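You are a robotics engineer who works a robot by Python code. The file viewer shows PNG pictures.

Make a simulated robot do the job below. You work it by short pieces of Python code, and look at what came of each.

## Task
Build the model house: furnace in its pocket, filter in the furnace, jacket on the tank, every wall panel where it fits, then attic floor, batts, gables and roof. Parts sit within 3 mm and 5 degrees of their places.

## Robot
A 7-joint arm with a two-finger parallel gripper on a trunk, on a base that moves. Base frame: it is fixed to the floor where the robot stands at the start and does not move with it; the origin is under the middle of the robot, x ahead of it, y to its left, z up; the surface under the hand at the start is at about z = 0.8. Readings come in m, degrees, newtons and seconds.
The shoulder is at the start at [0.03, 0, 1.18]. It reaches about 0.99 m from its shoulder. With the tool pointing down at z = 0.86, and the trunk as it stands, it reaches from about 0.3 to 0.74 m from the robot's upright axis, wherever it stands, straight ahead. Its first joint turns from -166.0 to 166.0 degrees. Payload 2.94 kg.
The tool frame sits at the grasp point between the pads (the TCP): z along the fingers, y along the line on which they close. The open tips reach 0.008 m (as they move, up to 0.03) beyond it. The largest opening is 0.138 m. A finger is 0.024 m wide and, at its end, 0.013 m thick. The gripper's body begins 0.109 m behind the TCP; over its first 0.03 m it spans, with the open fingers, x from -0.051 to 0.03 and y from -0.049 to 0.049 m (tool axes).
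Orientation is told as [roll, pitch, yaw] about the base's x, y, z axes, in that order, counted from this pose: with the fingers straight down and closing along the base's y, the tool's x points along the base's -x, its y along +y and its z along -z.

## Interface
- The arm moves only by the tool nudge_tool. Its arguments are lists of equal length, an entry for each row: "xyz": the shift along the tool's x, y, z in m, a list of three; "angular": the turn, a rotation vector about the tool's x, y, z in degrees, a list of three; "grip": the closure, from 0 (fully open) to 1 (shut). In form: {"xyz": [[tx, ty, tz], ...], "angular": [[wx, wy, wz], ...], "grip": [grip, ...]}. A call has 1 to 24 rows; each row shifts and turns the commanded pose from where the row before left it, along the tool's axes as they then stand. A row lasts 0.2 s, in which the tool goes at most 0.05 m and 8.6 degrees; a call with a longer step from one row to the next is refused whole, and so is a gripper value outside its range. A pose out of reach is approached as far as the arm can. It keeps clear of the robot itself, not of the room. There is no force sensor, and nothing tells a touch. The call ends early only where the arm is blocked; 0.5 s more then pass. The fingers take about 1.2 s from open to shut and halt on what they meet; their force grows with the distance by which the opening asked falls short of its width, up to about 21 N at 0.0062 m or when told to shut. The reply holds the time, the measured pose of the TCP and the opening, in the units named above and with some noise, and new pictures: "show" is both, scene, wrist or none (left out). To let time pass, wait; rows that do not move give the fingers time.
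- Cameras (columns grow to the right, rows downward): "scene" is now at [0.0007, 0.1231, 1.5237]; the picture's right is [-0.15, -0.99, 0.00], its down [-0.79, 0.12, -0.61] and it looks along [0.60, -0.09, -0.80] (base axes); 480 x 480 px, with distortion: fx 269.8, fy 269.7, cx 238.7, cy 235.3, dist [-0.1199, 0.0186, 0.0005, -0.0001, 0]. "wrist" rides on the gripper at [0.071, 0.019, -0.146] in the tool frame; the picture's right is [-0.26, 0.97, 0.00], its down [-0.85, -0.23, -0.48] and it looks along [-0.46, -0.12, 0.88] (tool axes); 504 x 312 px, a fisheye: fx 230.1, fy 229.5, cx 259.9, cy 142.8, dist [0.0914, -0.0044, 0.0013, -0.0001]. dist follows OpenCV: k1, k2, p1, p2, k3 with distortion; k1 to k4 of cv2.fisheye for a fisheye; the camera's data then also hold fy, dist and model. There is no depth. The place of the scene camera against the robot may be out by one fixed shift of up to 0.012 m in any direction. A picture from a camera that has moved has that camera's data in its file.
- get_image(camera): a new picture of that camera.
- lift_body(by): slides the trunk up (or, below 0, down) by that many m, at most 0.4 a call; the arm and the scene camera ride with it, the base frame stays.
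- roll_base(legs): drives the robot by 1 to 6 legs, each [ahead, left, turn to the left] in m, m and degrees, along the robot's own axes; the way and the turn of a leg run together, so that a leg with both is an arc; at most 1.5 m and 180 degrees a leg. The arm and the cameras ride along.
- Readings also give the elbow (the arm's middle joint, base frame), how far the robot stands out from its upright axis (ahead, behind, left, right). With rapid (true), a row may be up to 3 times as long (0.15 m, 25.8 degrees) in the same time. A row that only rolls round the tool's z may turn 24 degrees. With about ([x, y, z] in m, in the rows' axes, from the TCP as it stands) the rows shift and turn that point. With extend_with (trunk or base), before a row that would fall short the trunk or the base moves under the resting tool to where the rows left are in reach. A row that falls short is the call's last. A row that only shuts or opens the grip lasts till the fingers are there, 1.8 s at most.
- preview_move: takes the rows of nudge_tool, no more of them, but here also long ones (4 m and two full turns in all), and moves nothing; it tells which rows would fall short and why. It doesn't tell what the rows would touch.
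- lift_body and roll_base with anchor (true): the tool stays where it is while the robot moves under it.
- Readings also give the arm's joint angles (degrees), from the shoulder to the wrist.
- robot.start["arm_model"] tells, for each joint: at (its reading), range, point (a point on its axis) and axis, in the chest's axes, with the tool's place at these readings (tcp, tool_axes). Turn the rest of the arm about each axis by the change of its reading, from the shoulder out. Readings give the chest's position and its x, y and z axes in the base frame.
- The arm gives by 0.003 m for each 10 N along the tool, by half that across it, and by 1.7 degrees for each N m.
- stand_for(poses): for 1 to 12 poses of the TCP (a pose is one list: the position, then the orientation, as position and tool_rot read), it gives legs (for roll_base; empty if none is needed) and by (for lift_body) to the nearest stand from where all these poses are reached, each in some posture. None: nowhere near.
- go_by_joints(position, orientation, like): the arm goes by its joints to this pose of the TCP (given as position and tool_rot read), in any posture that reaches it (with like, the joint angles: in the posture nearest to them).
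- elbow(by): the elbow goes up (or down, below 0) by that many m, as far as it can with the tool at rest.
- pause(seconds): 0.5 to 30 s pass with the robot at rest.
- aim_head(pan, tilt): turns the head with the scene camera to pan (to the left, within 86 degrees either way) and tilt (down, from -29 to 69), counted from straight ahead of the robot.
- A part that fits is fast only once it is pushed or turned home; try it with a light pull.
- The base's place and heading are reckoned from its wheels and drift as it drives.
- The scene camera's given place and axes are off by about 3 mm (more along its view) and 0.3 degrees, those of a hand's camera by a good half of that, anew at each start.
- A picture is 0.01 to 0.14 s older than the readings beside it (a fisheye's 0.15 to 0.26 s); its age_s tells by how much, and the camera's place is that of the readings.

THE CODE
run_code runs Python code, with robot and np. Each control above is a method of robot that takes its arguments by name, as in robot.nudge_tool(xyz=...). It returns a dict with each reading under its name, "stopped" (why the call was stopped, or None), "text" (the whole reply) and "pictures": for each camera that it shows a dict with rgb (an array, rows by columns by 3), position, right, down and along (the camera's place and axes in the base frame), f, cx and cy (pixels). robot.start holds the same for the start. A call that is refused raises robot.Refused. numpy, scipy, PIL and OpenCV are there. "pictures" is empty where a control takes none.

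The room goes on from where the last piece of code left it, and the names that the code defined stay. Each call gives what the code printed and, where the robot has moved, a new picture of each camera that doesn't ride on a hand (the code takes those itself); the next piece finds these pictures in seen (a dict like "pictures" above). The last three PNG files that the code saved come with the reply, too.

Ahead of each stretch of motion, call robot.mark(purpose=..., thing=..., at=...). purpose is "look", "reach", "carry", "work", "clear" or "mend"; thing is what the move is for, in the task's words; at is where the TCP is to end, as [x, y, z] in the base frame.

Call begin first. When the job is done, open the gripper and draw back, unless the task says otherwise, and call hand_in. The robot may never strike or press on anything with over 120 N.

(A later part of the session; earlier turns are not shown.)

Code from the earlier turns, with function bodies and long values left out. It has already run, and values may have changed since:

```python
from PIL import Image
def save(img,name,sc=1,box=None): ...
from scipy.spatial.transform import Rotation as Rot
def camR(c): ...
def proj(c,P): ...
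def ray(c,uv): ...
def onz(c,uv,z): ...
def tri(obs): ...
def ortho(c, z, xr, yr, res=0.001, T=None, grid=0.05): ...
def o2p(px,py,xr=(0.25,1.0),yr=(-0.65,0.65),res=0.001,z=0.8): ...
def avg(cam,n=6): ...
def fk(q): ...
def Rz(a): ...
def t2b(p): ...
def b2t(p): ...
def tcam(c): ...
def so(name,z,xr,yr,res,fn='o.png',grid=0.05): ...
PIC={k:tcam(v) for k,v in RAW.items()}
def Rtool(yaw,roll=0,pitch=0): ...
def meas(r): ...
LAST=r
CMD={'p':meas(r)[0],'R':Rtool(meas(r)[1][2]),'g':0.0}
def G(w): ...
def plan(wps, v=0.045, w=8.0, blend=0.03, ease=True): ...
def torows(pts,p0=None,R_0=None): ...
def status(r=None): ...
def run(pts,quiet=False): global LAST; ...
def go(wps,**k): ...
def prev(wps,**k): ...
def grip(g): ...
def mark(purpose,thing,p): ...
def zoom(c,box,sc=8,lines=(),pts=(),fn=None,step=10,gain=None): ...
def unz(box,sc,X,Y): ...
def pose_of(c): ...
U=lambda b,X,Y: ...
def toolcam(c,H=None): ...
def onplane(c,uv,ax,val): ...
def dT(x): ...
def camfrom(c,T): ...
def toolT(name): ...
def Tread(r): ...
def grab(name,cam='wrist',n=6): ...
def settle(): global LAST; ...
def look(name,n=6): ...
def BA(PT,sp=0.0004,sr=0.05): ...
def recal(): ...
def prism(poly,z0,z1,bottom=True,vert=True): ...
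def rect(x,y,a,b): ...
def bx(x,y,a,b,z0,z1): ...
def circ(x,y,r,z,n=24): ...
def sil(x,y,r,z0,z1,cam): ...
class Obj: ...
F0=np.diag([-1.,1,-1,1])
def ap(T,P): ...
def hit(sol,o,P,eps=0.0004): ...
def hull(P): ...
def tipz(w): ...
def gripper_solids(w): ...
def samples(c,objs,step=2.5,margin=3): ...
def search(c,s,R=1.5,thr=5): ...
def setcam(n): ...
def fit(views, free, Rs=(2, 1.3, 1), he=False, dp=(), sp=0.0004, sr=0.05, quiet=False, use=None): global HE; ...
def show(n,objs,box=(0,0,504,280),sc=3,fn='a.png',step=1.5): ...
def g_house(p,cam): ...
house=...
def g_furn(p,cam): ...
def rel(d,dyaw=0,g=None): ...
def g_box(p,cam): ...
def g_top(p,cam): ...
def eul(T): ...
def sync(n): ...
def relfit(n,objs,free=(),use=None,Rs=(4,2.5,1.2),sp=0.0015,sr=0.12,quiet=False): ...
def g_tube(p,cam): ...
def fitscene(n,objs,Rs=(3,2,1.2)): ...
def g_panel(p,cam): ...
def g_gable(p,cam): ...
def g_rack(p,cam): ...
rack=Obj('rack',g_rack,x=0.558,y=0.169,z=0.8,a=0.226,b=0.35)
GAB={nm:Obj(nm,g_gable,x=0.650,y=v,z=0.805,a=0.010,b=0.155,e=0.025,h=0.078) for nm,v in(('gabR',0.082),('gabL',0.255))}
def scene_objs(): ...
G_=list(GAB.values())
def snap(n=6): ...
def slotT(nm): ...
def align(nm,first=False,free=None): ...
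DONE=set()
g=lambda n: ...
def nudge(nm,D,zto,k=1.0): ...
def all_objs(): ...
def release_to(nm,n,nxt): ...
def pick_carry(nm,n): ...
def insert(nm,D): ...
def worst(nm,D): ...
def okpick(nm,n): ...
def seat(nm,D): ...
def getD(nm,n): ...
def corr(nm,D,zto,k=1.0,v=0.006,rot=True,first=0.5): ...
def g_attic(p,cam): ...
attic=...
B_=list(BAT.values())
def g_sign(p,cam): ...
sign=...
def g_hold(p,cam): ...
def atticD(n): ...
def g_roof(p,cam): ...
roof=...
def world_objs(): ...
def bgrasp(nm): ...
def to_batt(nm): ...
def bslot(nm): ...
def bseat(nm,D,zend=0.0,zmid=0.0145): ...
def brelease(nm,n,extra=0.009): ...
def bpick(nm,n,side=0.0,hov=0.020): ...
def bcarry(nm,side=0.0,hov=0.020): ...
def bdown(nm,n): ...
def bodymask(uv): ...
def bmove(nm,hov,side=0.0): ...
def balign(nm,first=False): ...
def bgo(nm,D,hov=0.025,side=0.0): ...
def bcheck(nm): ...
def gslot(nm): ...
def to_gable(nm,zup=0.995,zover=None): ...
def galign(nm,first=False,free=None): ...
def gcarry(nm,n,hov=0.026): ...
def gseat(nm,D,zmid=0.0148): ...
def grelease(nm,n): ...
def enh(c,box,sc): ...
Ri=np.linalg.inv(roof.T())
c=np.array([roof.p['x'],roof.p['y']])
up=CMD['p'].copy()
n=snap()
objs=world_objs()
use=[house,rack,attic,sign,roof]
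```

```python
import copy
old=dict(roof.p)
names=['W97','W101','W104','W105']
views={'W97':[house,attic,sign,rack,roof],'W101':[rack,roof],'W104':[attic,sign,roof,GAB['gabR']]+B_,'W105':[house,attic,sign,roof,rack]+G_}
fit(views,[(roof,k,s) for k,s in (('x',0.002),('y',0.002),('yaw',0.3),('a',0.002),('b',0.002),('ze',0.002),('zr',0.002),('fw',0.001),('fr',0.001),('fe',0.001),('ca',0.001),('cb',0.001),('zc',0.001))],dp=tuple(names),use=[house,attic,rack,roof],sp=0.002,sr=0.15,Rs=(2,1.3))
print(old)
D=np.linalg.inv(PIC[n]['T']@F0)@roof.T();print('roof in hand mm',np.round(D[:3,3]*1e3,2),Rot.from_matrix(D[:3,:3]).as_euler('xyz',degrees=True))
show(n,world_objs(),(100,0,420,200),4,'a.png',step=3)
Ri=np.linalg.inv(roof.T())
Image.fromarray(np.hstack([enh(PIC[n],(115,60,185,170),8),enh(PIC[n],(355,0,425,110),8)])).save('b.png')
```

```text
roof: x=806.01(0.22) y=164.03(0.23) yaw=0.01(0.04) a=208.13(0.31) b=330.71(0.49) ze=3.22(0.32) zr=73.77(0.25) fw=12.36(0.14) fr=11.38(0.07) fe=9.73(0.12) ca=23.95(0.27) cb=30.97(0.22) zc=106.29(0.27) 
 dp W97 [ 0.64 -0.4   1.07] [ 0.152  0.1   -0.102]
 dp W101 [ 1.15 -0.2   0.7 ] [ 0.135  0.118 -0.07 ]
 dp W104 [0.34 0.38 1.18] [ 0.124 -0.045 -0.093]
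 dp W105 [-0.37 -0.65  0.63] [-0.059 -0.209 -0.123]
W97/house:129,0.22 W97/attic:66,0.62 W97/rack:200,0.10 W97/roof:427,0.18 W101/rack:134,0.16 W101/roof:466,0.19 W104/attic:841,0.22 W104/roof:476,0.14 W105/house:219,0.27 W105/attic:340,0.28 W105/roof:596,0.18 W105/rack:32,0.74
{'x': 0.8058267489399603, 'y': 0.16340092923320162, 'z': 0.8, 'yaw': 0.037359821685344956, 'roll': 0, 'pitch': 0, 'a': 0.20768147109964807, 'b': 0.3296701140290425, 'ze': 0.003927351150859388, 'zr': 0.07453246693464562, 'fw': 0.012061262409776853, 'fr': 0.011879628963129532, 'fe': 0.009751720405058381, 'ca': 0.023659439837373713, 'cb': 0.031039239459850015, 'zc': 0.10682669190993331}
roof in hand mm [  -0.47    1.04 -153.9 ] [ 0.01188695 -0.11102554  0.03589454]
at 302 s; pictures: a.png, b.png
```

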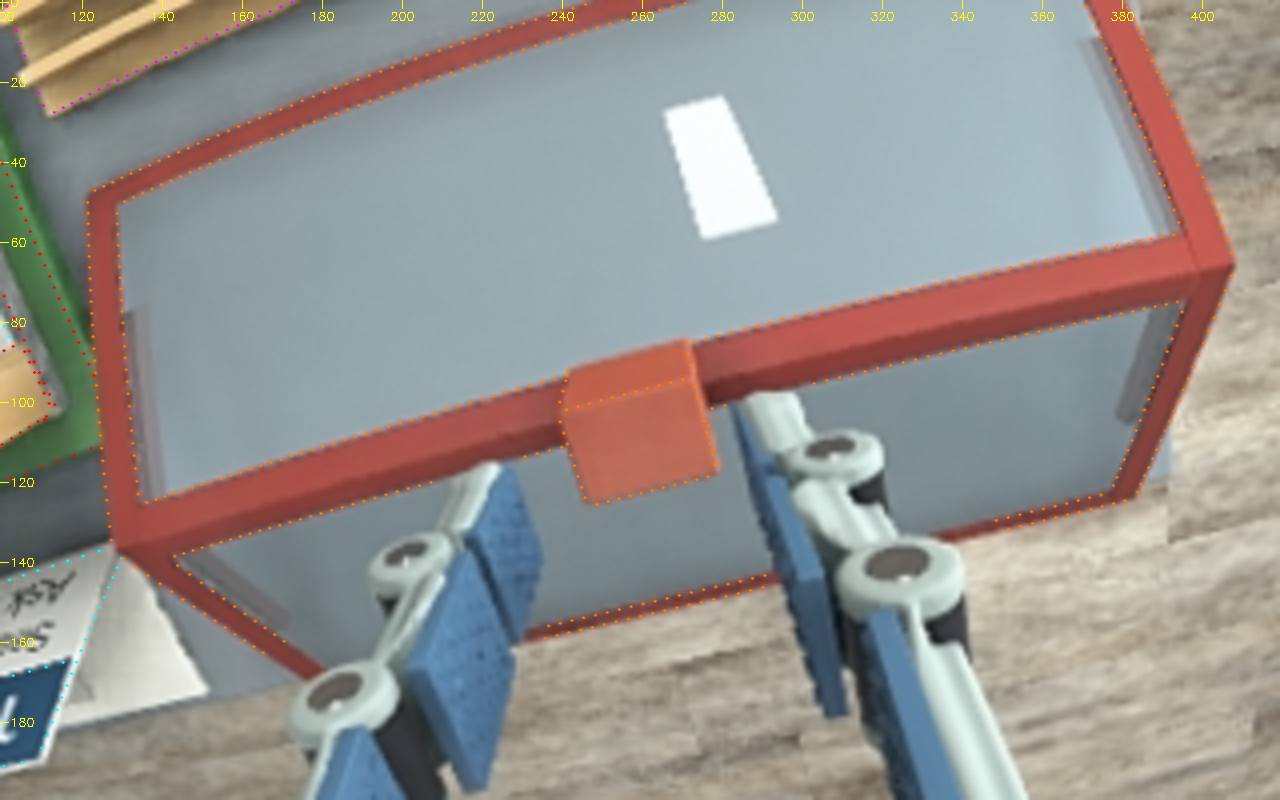

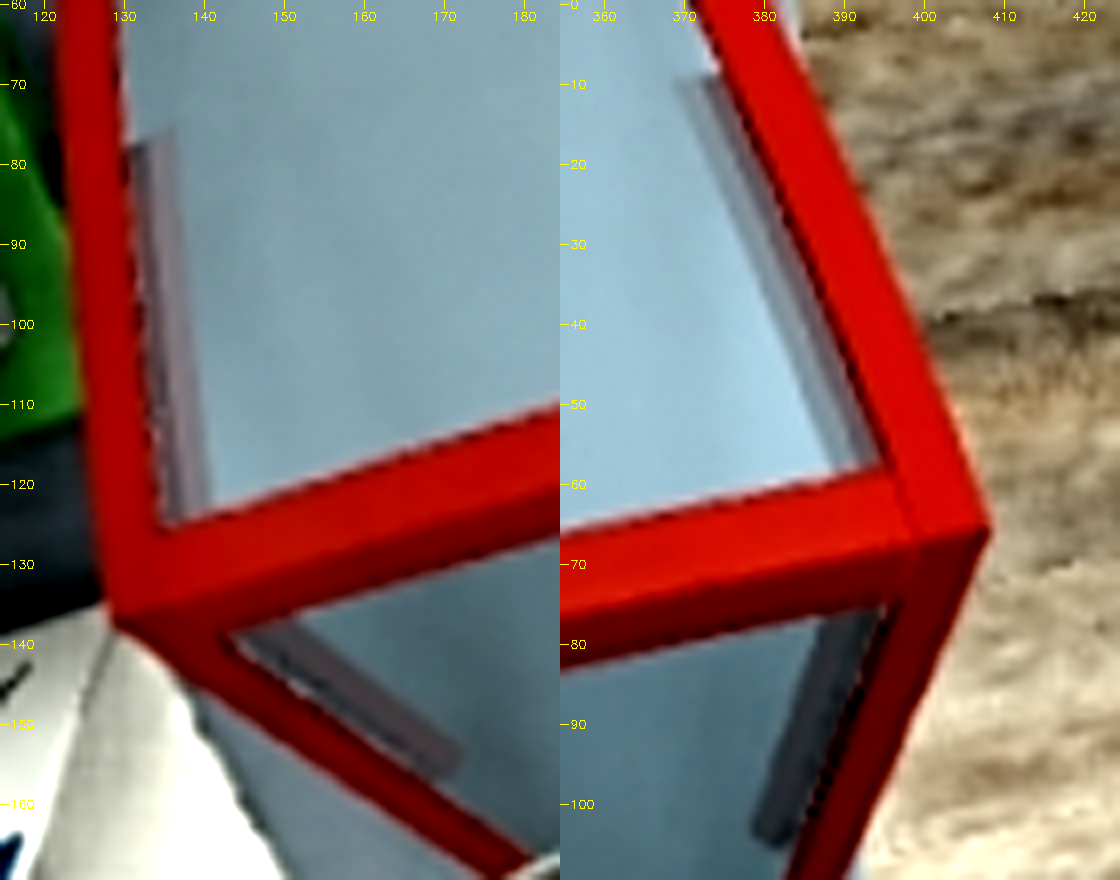

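```python
for nm,obs in (('near bottom',[('W104',(482,81.5)),('W102',(470.8,77.2)),('W101',(202.5,156.5)),('W97',(241.5,236.5)),('W105',(369,10.2))]),
  ('far bottom',[('W104',(472.3,142.5)),('W102',(463,136)),('W101',(129,173.5)),('W105',(378.3,103.3))])):
    p,r=tri([(PIC[k],uv) for k,uv in obs]);print(nm,np.round(ap(Ri,p)*1e3,1),r)
for uv in ((136.2,75.5),(172.5,153.5),(369,10.2),(378.3,103.3)):
    v=ray(PIC[n],uv);c0=np.array(PIC[n]['position']);print(np.round(ap(Ri,c0+v*(0.820-c0[2])/v[2])*1e3,1))
sync(n);c=np.array([roof.p['x'],roof.p['y']])
go([((c[0],c[1],0.935),None,None),((c[0],c[1],0.908),None,None)],v=0.018)
n=snap();objs=world_objs()
fit({n:objs},[],dp=(n,),use=[roof],sp=0.002,sr=0.15,Rs=(4,2.5,1.5,1.2))
D=np.linalg.inv(PIC[n]['T']@F0)@roof.T();print('roof in hand mm',np.round(D[:3,3]*1e3,2),Rot.from_matrix(D[:3,:3]).as_euler('xyz',degrees=True))
show(n,objs,(0,0,504,312),2.5,'a.png')
```

```text
near bottom [-61.4 152.   18.7] [array([0.1, 0.4]), array([-0.3, -0.7]), array([-0.2, -0.1]), array([-0.2,  0.2]), array([ 0.3, -0.1])]
far bottom [ 61.2 150.4  20. ] [array([0.2, 0.5]), array([ 0.1, -0.4]), array([ 0.6, -0.3]), array([-0.3,  0.5])]
[ -61.7 -150.2   20. ]
[  60.9 -150.7   20. ]
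[-61.3 151.   20. ]
[ 60.6 150.9  20. ]
t 302.8 p [0.804 0.164 0.909] err_mm [-2.  -0.1  1. ] rot [-0.1  0.2  0. ] cmd [0.   0.   0.04] w 0.0454 q [-36.1, 70.3, -16.8, 41.3, 16.9, 70.3, 23.5] trunk [-0.4, 0.054] stop None
W106 T [0.805  0.163  0.9069] [-0.05  0.32 -0.08] read-pic [ 0.95  0.84 -2.28  0.05 -0.12 -0.08] w 0.0454

 dp W106 [ 0.51 -0.31 -0.52] [-0.123 -0.282 -0.09 ]
W106/roof:658,0.17
roof in hand mm [   1.57    1.19 -107.44] [-0.07573701 -0.04077305 -0.0001639 ]
at 303 s; pictures: scene, a.png
```

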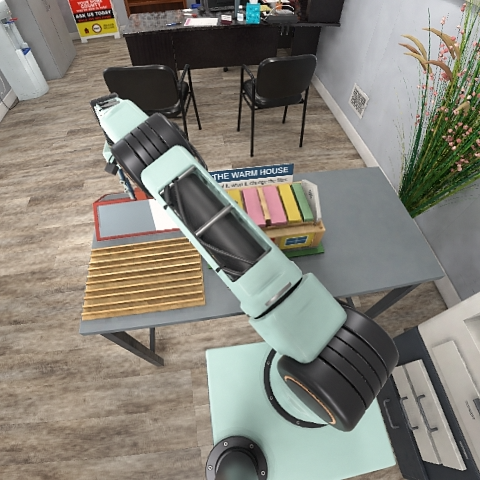

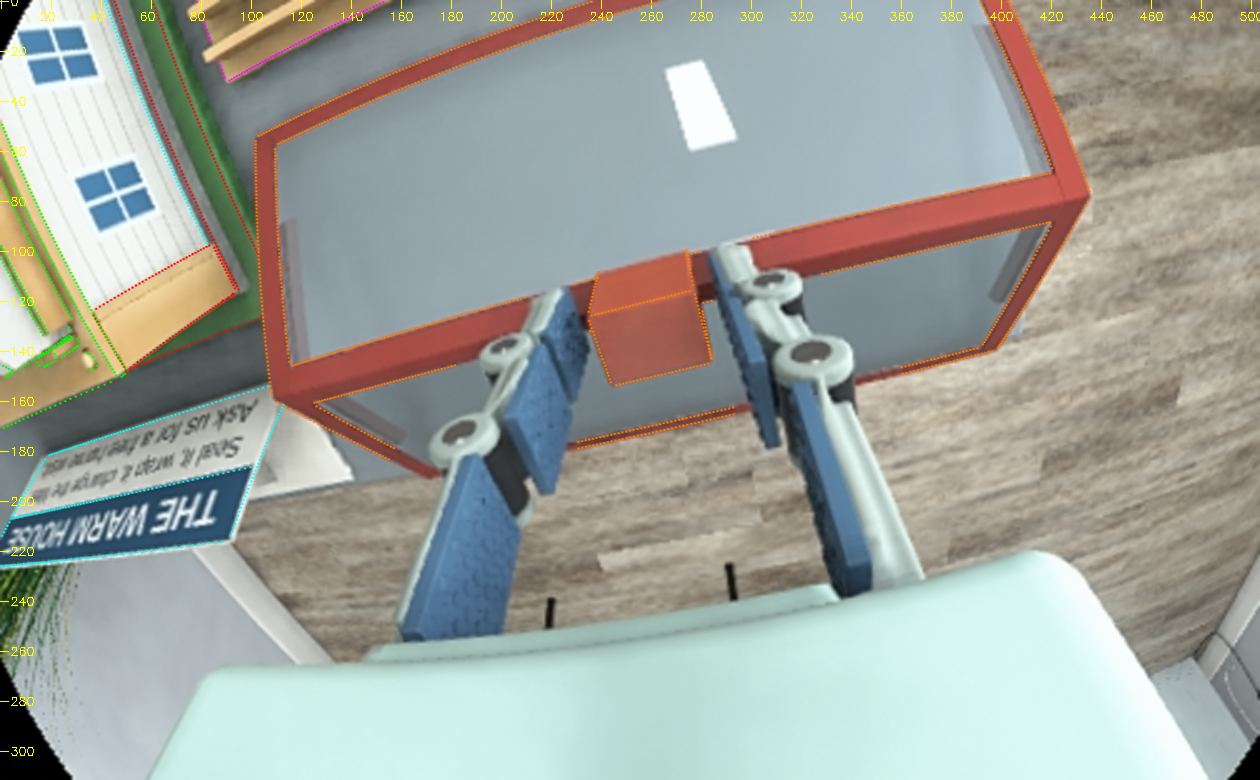

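```python
grip(G(0.018));print(LAST['width']);assert abs(LAST['width']-0.031)<0.004
roof0=dict(roof.p)
def rslot():
    T=np.eye(4);T[:3,3]=0,0,0.0056+0.080-0.0693;return attic.T()@T
goal=ap(rslot(),np.array([-0.0016,0,0.1074]));mark('carry','roof',goal)
p=CMD['p'].copy()
go([((p[0],p[1],p[2]+0.045),None,None)],v=0.02)
roof.held=True;roof.p.update(x=0.0016,y=0.0004,z=-0.1074,yaw=0,roll=0,pitch=0)
n=snap();objs=[house,attic,sign,rack,roof]+G_
fit({n:objs},[(roof,k,s) for k,s in (('x',0.002),('y',0.002),('z',0.002),('yaw',1),('roll',1),('pitch',2))],Rs=(4,2.5,1.2))
show(n,objs,(0,0,504,312),2.5,'a.png')
```

```text
t 303.8 p [0.8042 0.164  0.9093] err_mm [-1.9  0.   1.3] rot [-0.1  0.2  0. ] cmd [0.   0.   0.04] w 0.0318 q [-36.1, 70.3, -16.9, 41.3, 16.9, 70.2, 23.5] trunk [-0.4, 0.054] stop None
0.0318
t 305.1 p [0.8043 0.1654 0.9535] err_mm [-1.8  1.3  0.5] rot [-0.1  0.3  0. ] cmd [0.   0.   0.04] w 0.0318 q [-36.1, 67.3, -17.0, 40.0, 16.2, 74.5, 24.0] trunk [-0.4, 0.054] stop None
W107 T [0.8045 0.1649 0.9518] [ 0.04  0.32 -0.16] read-pic [ 0.08  0.45 -1.8   0.14 -0.02 -0.16] w 0.0318
roof: x=1.48(0.08) y=-0.24(0.19) z=-107.68(0.11) yaw=0.03(0.05) roll=0.04(0.12) pitch=0.14(0.07) 
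W107/roof:620,0.15
at 306 s; pictures: scene, a.png
```

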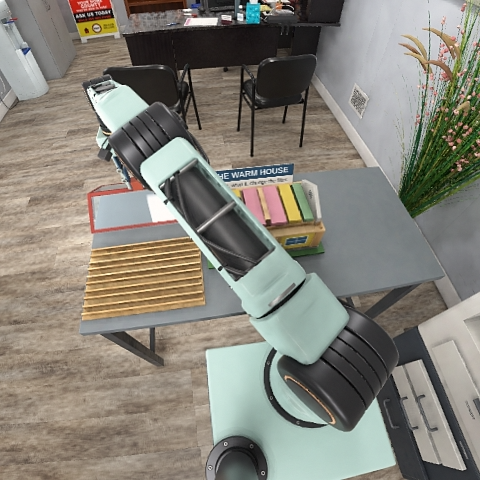

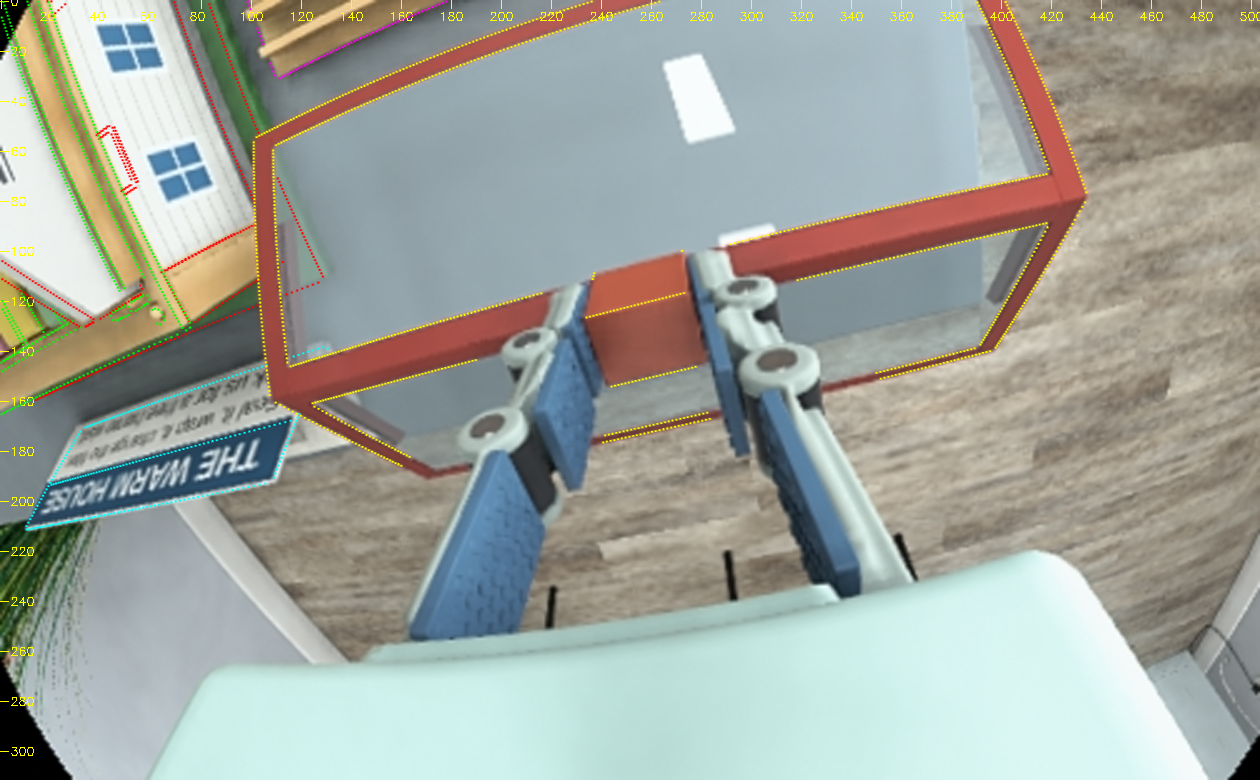

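```python
S=rslot();goal=ap(S,np.array([-roof.p['x'],-roof.p['y']+0.0003,-roof.p['z']]))
wps=[((0.75,0.164,1.07),None,None),((0.672,0.06,1.10),None,None),((goal[0],goal[1],1.09),attic.p['yaw'],None),((goal[0],goal[1],goal[2]+0.024),None,None)]
pts=plan(wps,v=0.034,blend=0.028)
worst=1
for p,R,g in pts:
    oz=p[2]+roof.p['z']
    for gv in (-0.0589,-0.3453):
        if abs(gv-p[1])<0.165+0.012:
            uu=np.linspace(-0.075,0.075,31);top=0.9841-np.abs(uu)*2/3;du=np.abs(uu+0.668-p[0]);under=np.where(du<0.106,oz+0.060-du*2/3,9)
            worst=min(worst,(under-top).min())
print('least clearance',worst,len(pts),goal)
assert worst>0.010
run(pts)
def ralign(gables=False):
    n=snap();objs=[attic,sign,roof]+G_+B_
    relfit(n,objs,[(roof,k,s) for k,s in (('x',0.0005),('y',0.0005),('z',0.001),('yaw',0.3),('roll',0.3),('pitch',0.7))],use=[attic]+B_)
    D=np.linalg.inv(rslot())@roof.world(PIC[n]['T']);e=Rot.from_matrix(D[:3,:3]).as_euler('xyz',degrees=True)
    print('roof off mm (u, v, up)',np.round(D[:3,3]*1e3,2),'deg',np.round(e,2));return n,D,objs
n,D,objs=ralign()
show(n,objs,(40,0,460,250),3.3,'a.png',step=3)
```

```text
least clearance 0.013892531297210131 18 [ 0.66672844 -0.20155444  1.02251977]
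t 309.6 p [ 0.6629 -0.2008  1.0462] err_mm [-3.8  0.7 -0.3] rot [-0.1  0.2  0. ] cmd [ 0.    0.   -0.12] w 0.0318 q [-22.1, 23.6, -30.1, 106.4, 14.2, 54.0, -15.3] trunk [-0.4, 0.054] stop None
W108 T [ 0.6634 -0.2001  1.0444] [-0.13  0.39 -0.14] read-pic [ 0.57 -0.61 -1.93 -0.03 -0.09 -0.14] w 0.0318
roof: x=1.41(0.07) y=-0.19(0.17) z=-107.75(0.11) yaw=0.03(0.05) roll=0.02(0.11) pitch=0.19(0.06) 
 dp W108 [-0.7  -1.23 -0.35] [-0.031 -0.041  0.01 ]
W108/attic:463,0.34 W108/roof:620,0.15 W108/y1:108,0.23 W108/p1:56,0.35 W108/g1:55,0.53 W108/p2:70,0.38 W108/y2:72,0.26 W108/g2:74,0.51
roof off mm (u, v, up) [-3.38  0.38 22.12] deg [-0.08  0.54 -0.  ]
at 310 s; pictures: scene, a.png
```

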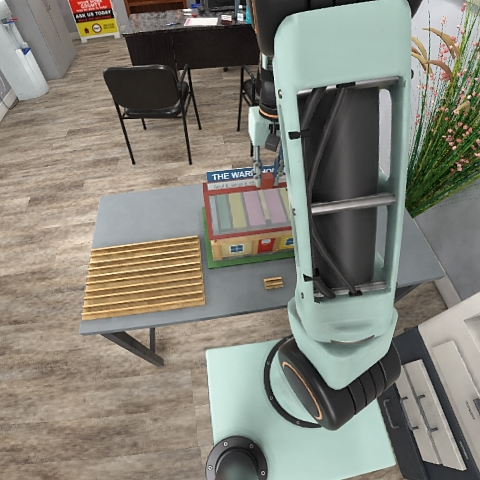

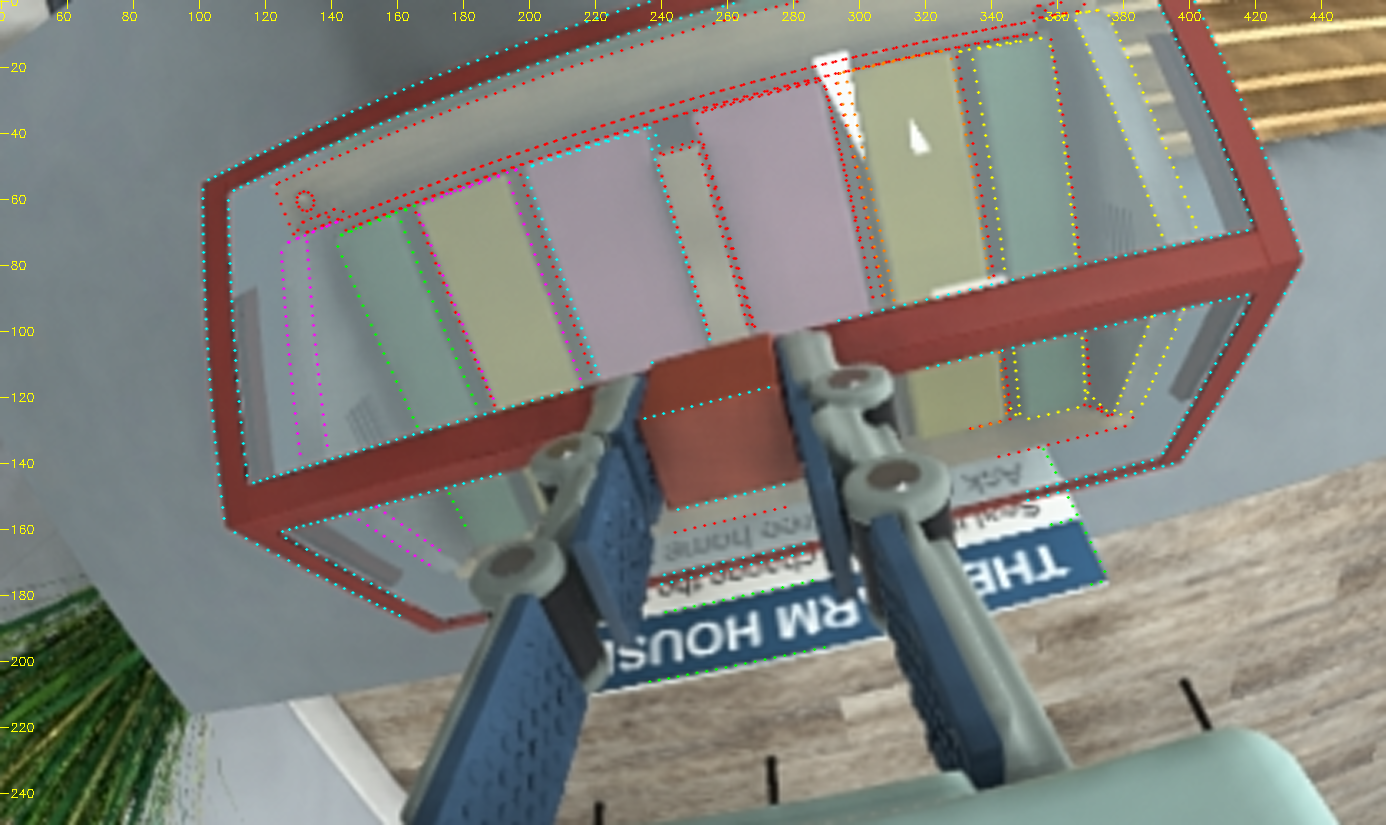

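```python
gR,gL=GAB['gabR'],GAB['gabL']
oldg={g.name:dict(g.p) for g in G_}
print({g.name:np.round((np.linalg.inv(gslot(g.name))@g.T())[:3,3]*1e3,2) for g in G_})
fit({n:objs},[(g,k,s) for g in G_ for k,s in (('y',0.0008),('pitch',1.0))],Rs=(2,1.3))
for g in G_:
    print(g.name,'apex in attic frame',np.round(ap(np.linalg.inv(attic.T())@g.T(),np.array([0,0,0.08]))*1e3,2))
def enh2(c,box,sc,k=3.5):
    im=zoom(c,box,sc,step=10).astype(float);m=np.median(im.reshape(-1,3),0);return np.clip((im-m)*k+128,0,255).astype(np.uint8)
Image.fromarray(np.hstack([enh2(PIC[n],(100,50,180,180),7),enh2(PIC[n],(350,0,430,130),7)])).save('a.png')
Image.fromarray(np.hstack([show(n,objs,(100,50,180,180),7,None,step=5),show(n,objs,(350,0,430,130),7,None,step=5)])).save('b.png')
```

```text
{'gabR': array([-0.33,  0.06,  0.  ]), 'gabL': array([-0.6 , -0.06,  0.  ])}
gabR: y=-344.92(0.63) pitch=-0.07(0.73) 
gabL: y=-58.68(0.45) pitch=-0.34(0.49) 
W108/gabR:37,0.19 W108/gabL:85,0.16
gabR apex in attic frame [ 6.0000e-02 -1.4273e+02  8.5600e+01]
gabL apex in attic frame [-6.0000e-02  1.4388e+02  8.5600e+01]
at 310 s; pictures: a.png, b.png
```

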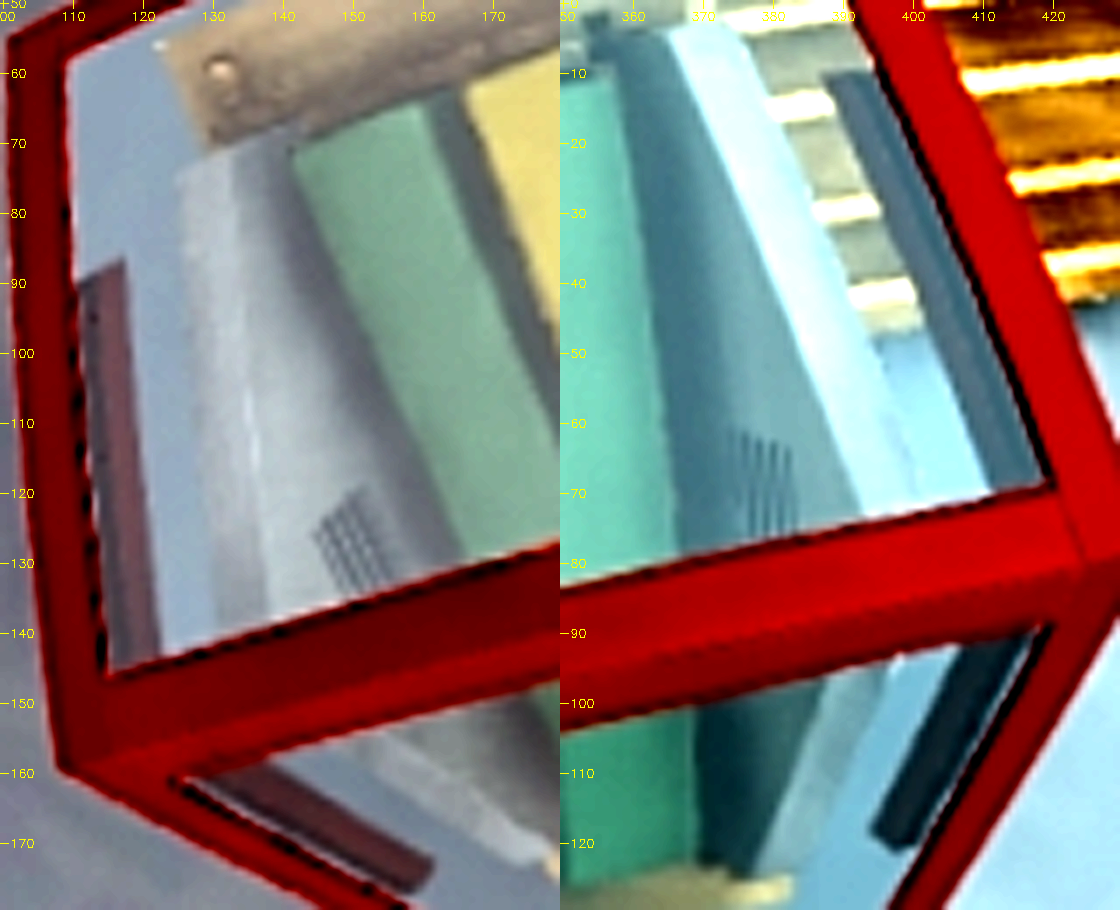

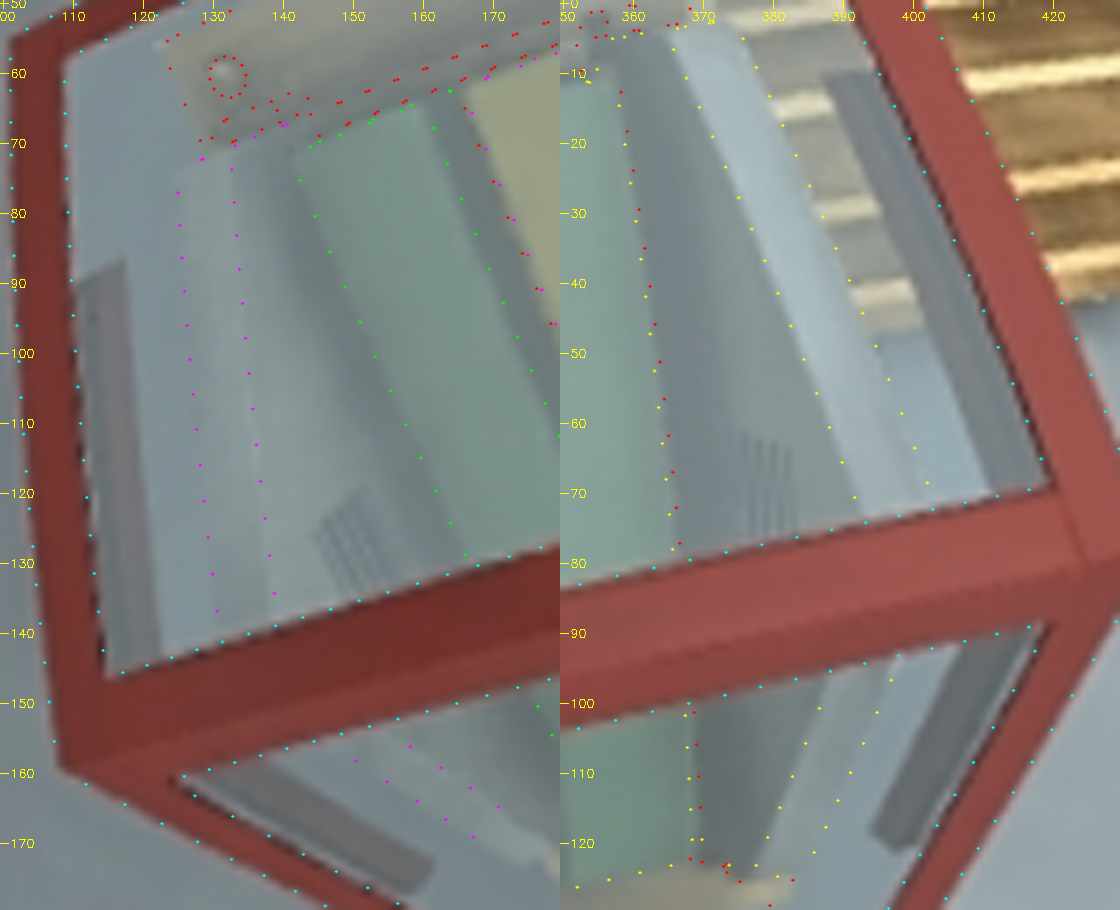

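```python
Rs_=rslot()[:3,:3];tgt=np.array([0,0.00055,0])
Ry=Rot.from_euler('y',-0.45,degrees=True).as_matrix()
sh=Ry@np.array([0,0,roof.p['z']])-np.array([0,0,roof.p['z']])
est=[Rs_@(D[:3,3]-tgt)+sh-CMD['p']]
m=est[0]+CMD['p'];d=np.array([-m[0],-m[1],0]);dz=0.012-m[2];R=Ry@CMD['R']
go([(CMD['p']+d+[0,0,dz*0.4],R,None),(CMD['p']+d+[0,0,dz],None,None)],v=0.004,blend=0)
n,D,objs=ralign();est.append(Rs_@(D[:3,3]-tgt)-CMD['p']);print(np.round((est[1]-est[0])*1e3,2))
show(n,objs,(40,0,460,250),3.3,'a.png',step=3)
```

```text
t 311.4 p [ 0.6672 -0.2007  1.0351] err_mm [-2.1  0.7 -1.3] rot [-0.1 -0.2 -0.1] cmd [ 0.   -0.45 -0.12] w 0.0318 q [-21.6, 24.7, -29.6, 106.6, 15.0, 52.3, -15.8] trunk [-0.4, 0.054] stop None
W109 T [ 0.6678 -0.2014  1.0331] [-0.09 -0.2  -0.23] read-pic [ 0.57  0.71 -2.22  0.11  0.   -0.13] w 0.0318
roof: x=1.39(0.08) y=-0.20(0.17) z=-107.73(0.11) yaw=0.03(0.05) roll=0.03(0.11) pitch=0.19(0.06) 
 dp W109 [-0.44 -0.78 -1.32] [ 0.002 -0.002 -0.015]
W109/attic:448,0.35 W109/roof:617,0.15 W109/y1:115,0.25 W109/p1:64,0.39 W109/g1:58,0.48 W109/p2:62,0.33 W109/y2:79,0.26 W109/g2:76,0.50
roof off mm (u, v, up) [ 1.79 -0.47 11.83] deg [-0.06 -0.01 -0.07]
[ 1.78 -1.02 -0.17]
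at 312 s; pictures: scene, a.png
```

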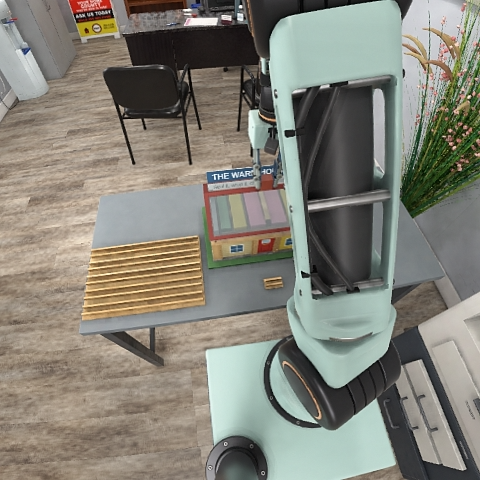

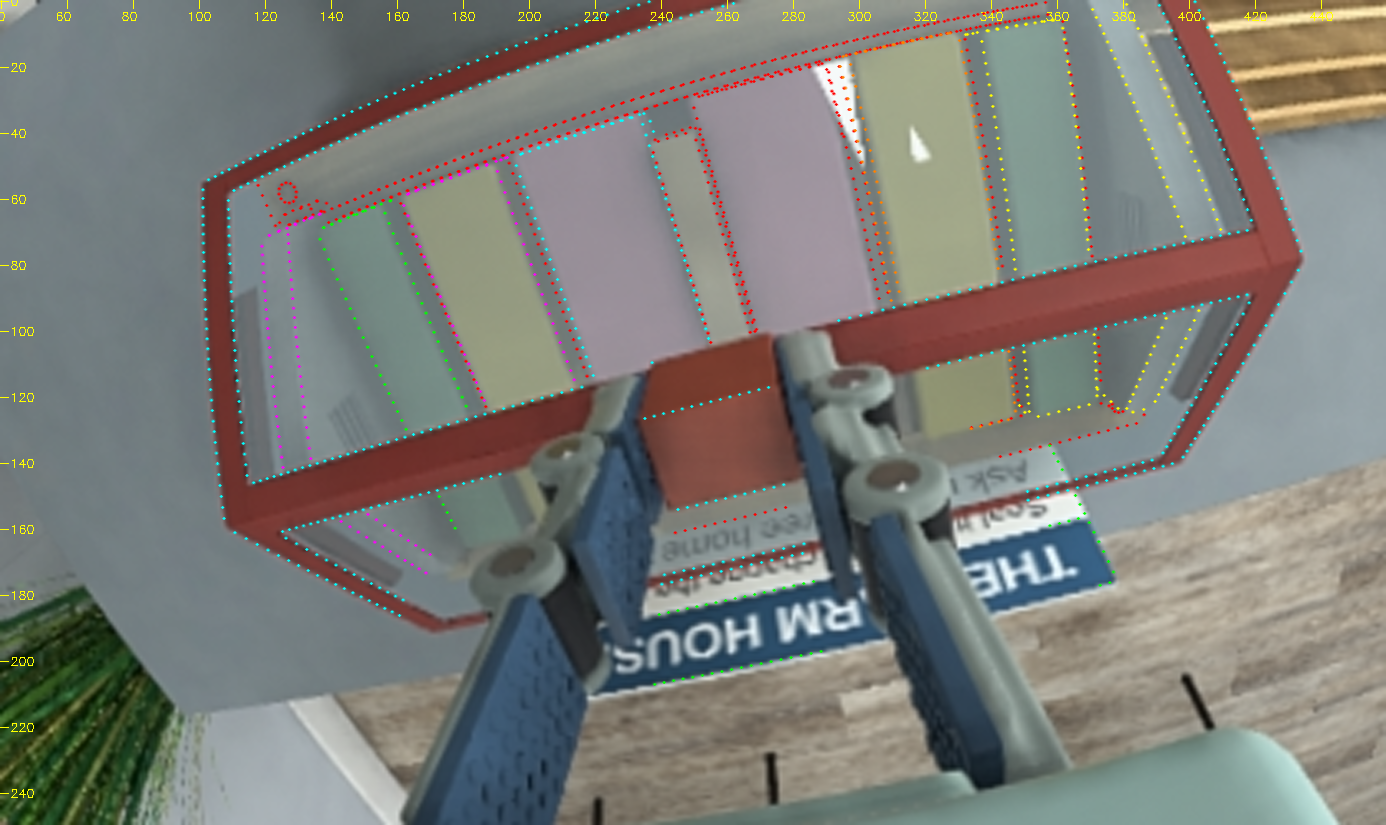

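```python
m=0.3*est[0]+0.7*est[1]+CMD['p'];d=np.array([-m[0],-m[1],0]);dz=0.0045-m[2]
go([rel(d+[0,0,-0.001]),rel(d+[0,0,dz])],v=0.003,blend=0,ease=False)
n,D,objs=ralign();est.append(Rs_@(D[:3,3]-tgt)-CMD['p'])
Image.fromarray(np.hstack([enh2(PIC[n],(100,50,180,180),7),enh2(PIC[n],(350,0,430,130),7)])).save('b.png')
show(n,objs,(40,0,460,250),3.3,'a.png',step=3)
```

```text
t 312.8 p [ 0.6668 -0.1994  1.0294] err_mm [-1.2  1.3  0.4] rot [-0.1 -0.2 -0.1] cmd [ 0.   -0.45 -0.12] w 0.0318 q [-21.5, 25.2, -29.3, 107.1, 15.3, 51.4, -16.0] trunk [-0.4, 0.054] stop None
W110 T [ 0.6666 -0.2003  1.0292] [-0.32 -0.14 -0.13] read-pic [-0.26  0.76 -0.52 -0.12 -0.06 -0.03] w 0.0318
roof: x=1.40(0.08) y=-0.18(0.18) z=-107.75(0.11) yaw=0.03(0.05) roll=0.02(0.11) pitch=0.20(0.06) 
 dp W110 [-1.07 -0.49  0.68] [-0.064 -0.039  0.052]
W110/attic:498,0.38 W110/roof:617,0.14 W110/y1:112,0.27 W110/p1:66,0.37 W110/g1:54,0.33 W110/p2:74,0.38 W110/y2:76,0.27 W110/g2:79,0.32
roof off mm (u, v, up) [1.18 0.63 5.93] deg [-0.23  0.03 -0.04]
at 313 s; pictures: scene, b.png, a.png
```

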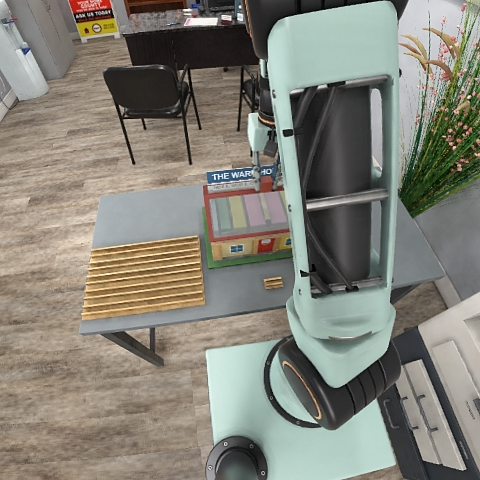

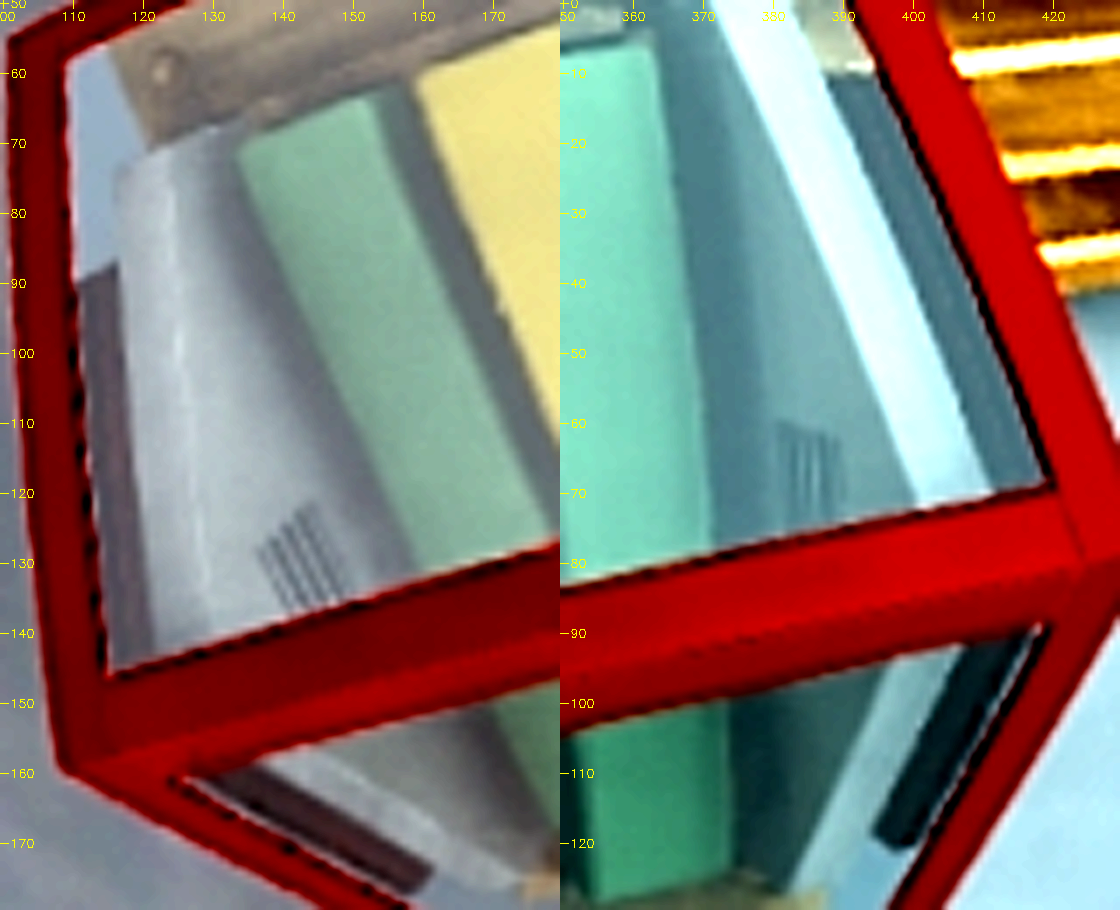

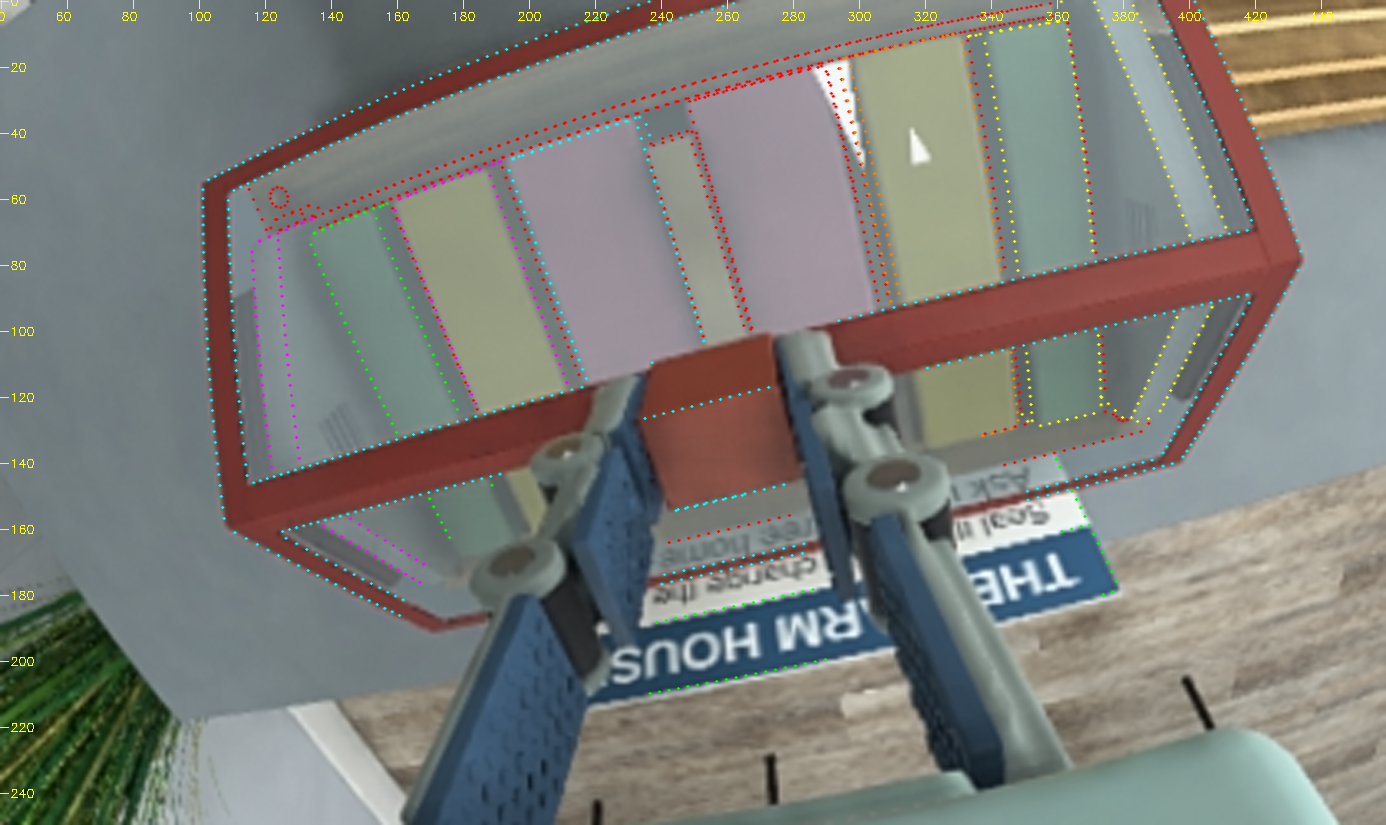

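```python
d=np.array([-0.0009,-0.0001,0]);dz=-0.0058
go([rel(d+[0,0,-0.002]),rel(d+[0,0,dz])],v=0.0025,blend=0,ease=False)
n,D,objs=ralign()
Image.fromarray(np.hstack([enh2(PIC[n],(100,50,180,180),7),enh2(PIC[n],(350,0,430,130),7)])).save('b.png')
show(n,objs,(40,0,460,250),3.3,'a.png',step=3)
```

```text
t 314.4 p [ 0.6648 -0.1994  1.0235] err_mm [-2.3  1.4  0.3] rot [-0.1 -0.3 -0.2] cmd [ 0.   -0.45 -0.12] w 0.0318 q [-21.3, 25.4, -29.1, 107.7, 15.6, 50.5, -16.3] trunk [-0.4, 0.054] stop None
W111 T [ 0.665  -0.1991  1.0227] [-0.02 -0.34 -0.14] read-pic [ 0.51 -0.54 -2.27  0.18 -0.06  0.06] w 0.0318
roof: x=1.42(0.07) y=-0.18(0.17) z=-107.76(0.11) yaw=0.02(0.05) roll=0.01(0.11) pitch=0.18(0.06) 
 dp W111 [-0.99 -1.74 -0.71] [ 0.015 -0.051  0.062]
W111/attic:460,0.33 W111/roof:618,0.14 W111/y1:111,0.23 W111/p1:64,0.52 W111/g1:57,0.52 W111/p2:72,0.38 W111/y2:76,0.24 W111/g2:81,0.41
roof off mm (u, v, up) [-0.05  1.    0.85] deg [-0.02 -0.21 -0.07]
at 315 s; pictures: scene, b.png, a.png
```

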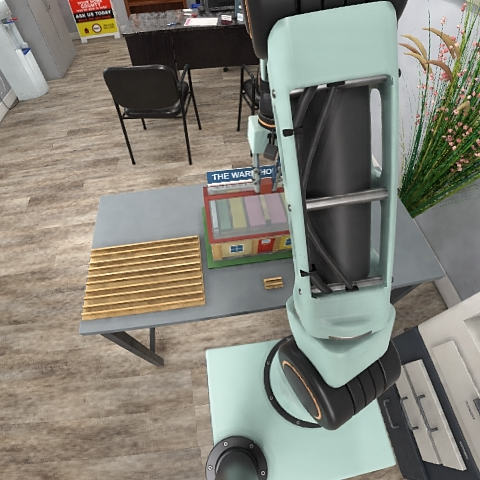

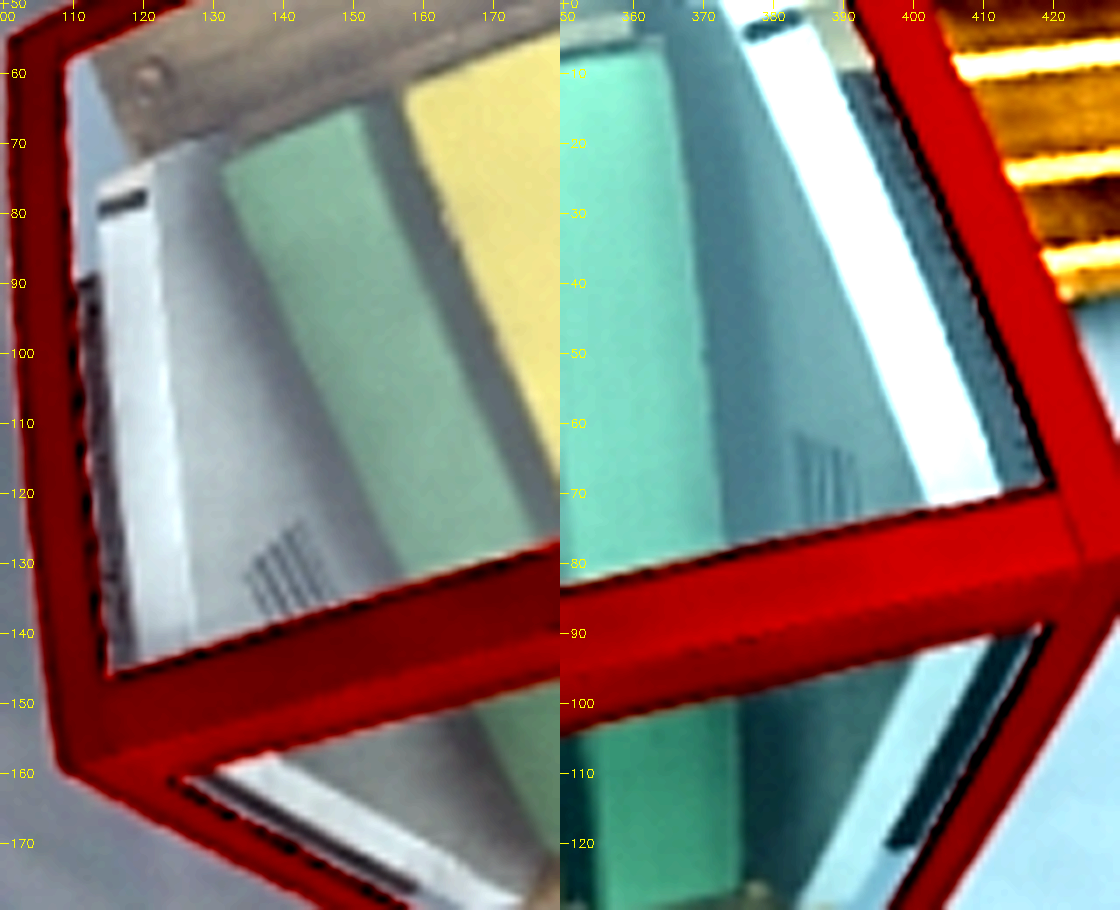

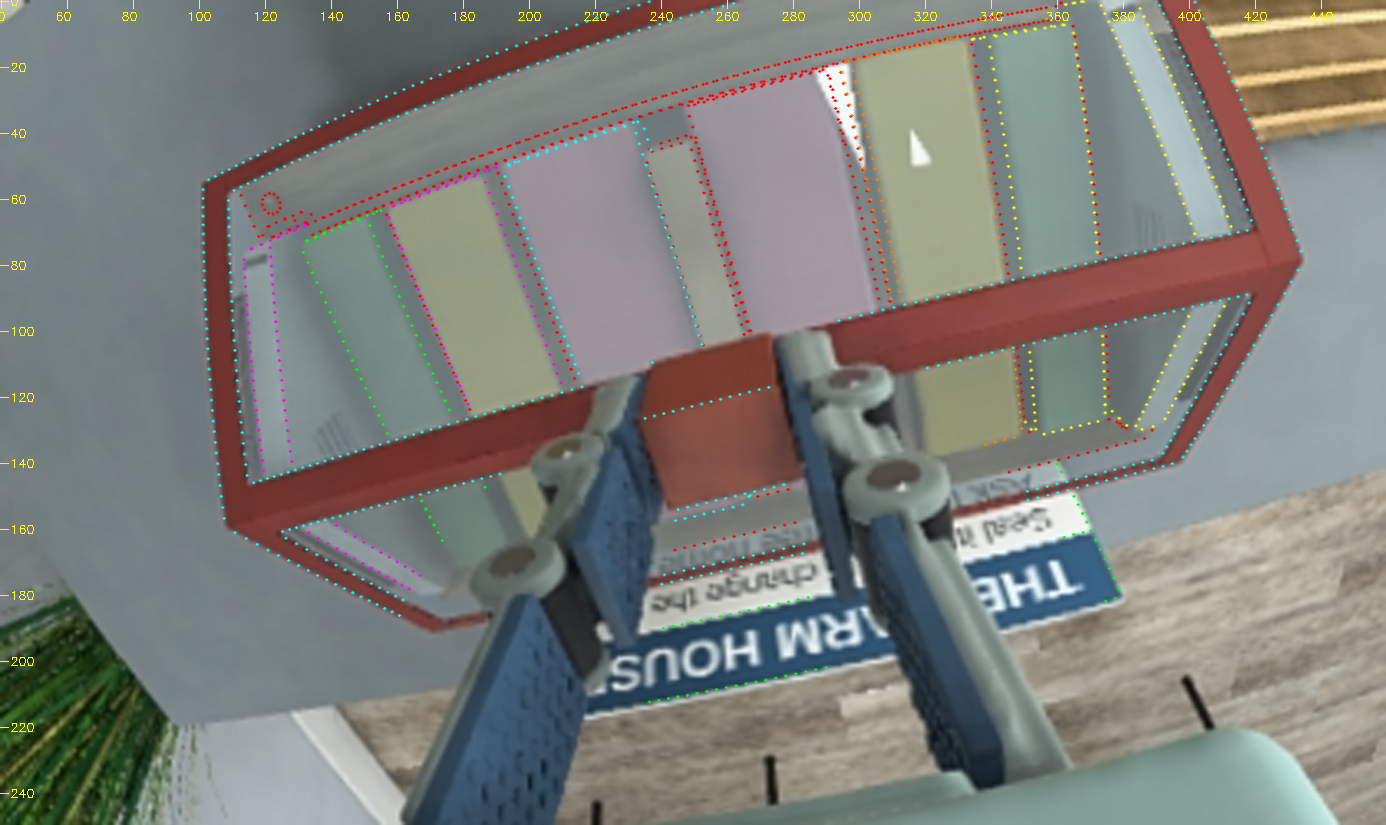

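```python
W=roof.world(PIC[n]['T']);roof.held=False;roof.setT(W);DONE.add('roof');sync(n)
mark('clear','roof',(0.53,-0.30,1.12))
grip(G(0.056))
def rcheck():
    n=snap();objs=world_objs()
    relfit(n,objs,[(roof,k,s) for k,s in (('x',0.002),('y',0.002),('z',0.003),('yaw',1),('roll',1),('pitch',2))],use=[attic]+B_)
    D=np.linalg.inv(rslot())@roof.T();e=Rot.from_matrix(D[:3,:3]).as_euler('xyz',degrees=True)
    print('roof off mm (u, v, up)',np.round(D[:3,3]*1e3,2),'deg',np.round(e,2));return n,D,objs
n,D,objs=rcheck()
Image.fromarray(np.hstack([enh2(PIC[n],(100,50,180,180),7),enh2(PIC[n],(350,0,430,130),7)])).save('b.png')
show(n,objs,(40,0,460,250),3.3,'a.png',step=3)
```

```text
t 315.4 p [ 0.6648 -0.1997  1.0214] err_mm [-1.2  1.1 -2. ] rot [-0.2 -0.4 -0.2] cmd [ 0.   -0.45 -0.12] w 0.0557 q [-21.3, 25.4, -29.0, 107.9, 15.7, 50.2, -16.3] trunk [-0.4, 0.054] stop None
W112 T [ 0.6644 -0.1999  1.0213] [ 0.06 -0.3  -0.14] read-pic [-0.5   0.22 -0.24  0.26 -0.1   0.06] w 0.0557
roof: x=667.99(0.10) y=-200.91(0.11) z=915.55(0.22) yaw=-0.23(0.06) roll=-0.08(0.10) pitch=0.03(0.11) 
 dp W112 [-1.29 -1.04 -1.2 ] [ 0.044 -0.071  0.068]
W112/attic:459,0.35 W112/roof:664,0.16 W112/y1:107,0.23 W112/p1:72,0.42 W112/g1:54,0.33 W112/p2:85,0.42 W112/y2:78,0.23 W112/g2:85,0.42
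roof off mm (u, v, up) [-0.21  1.19  0.71] deg [-0.08  0.03 -0.1 ]
at 316 s; pictures: scene, b.png, a.png
```

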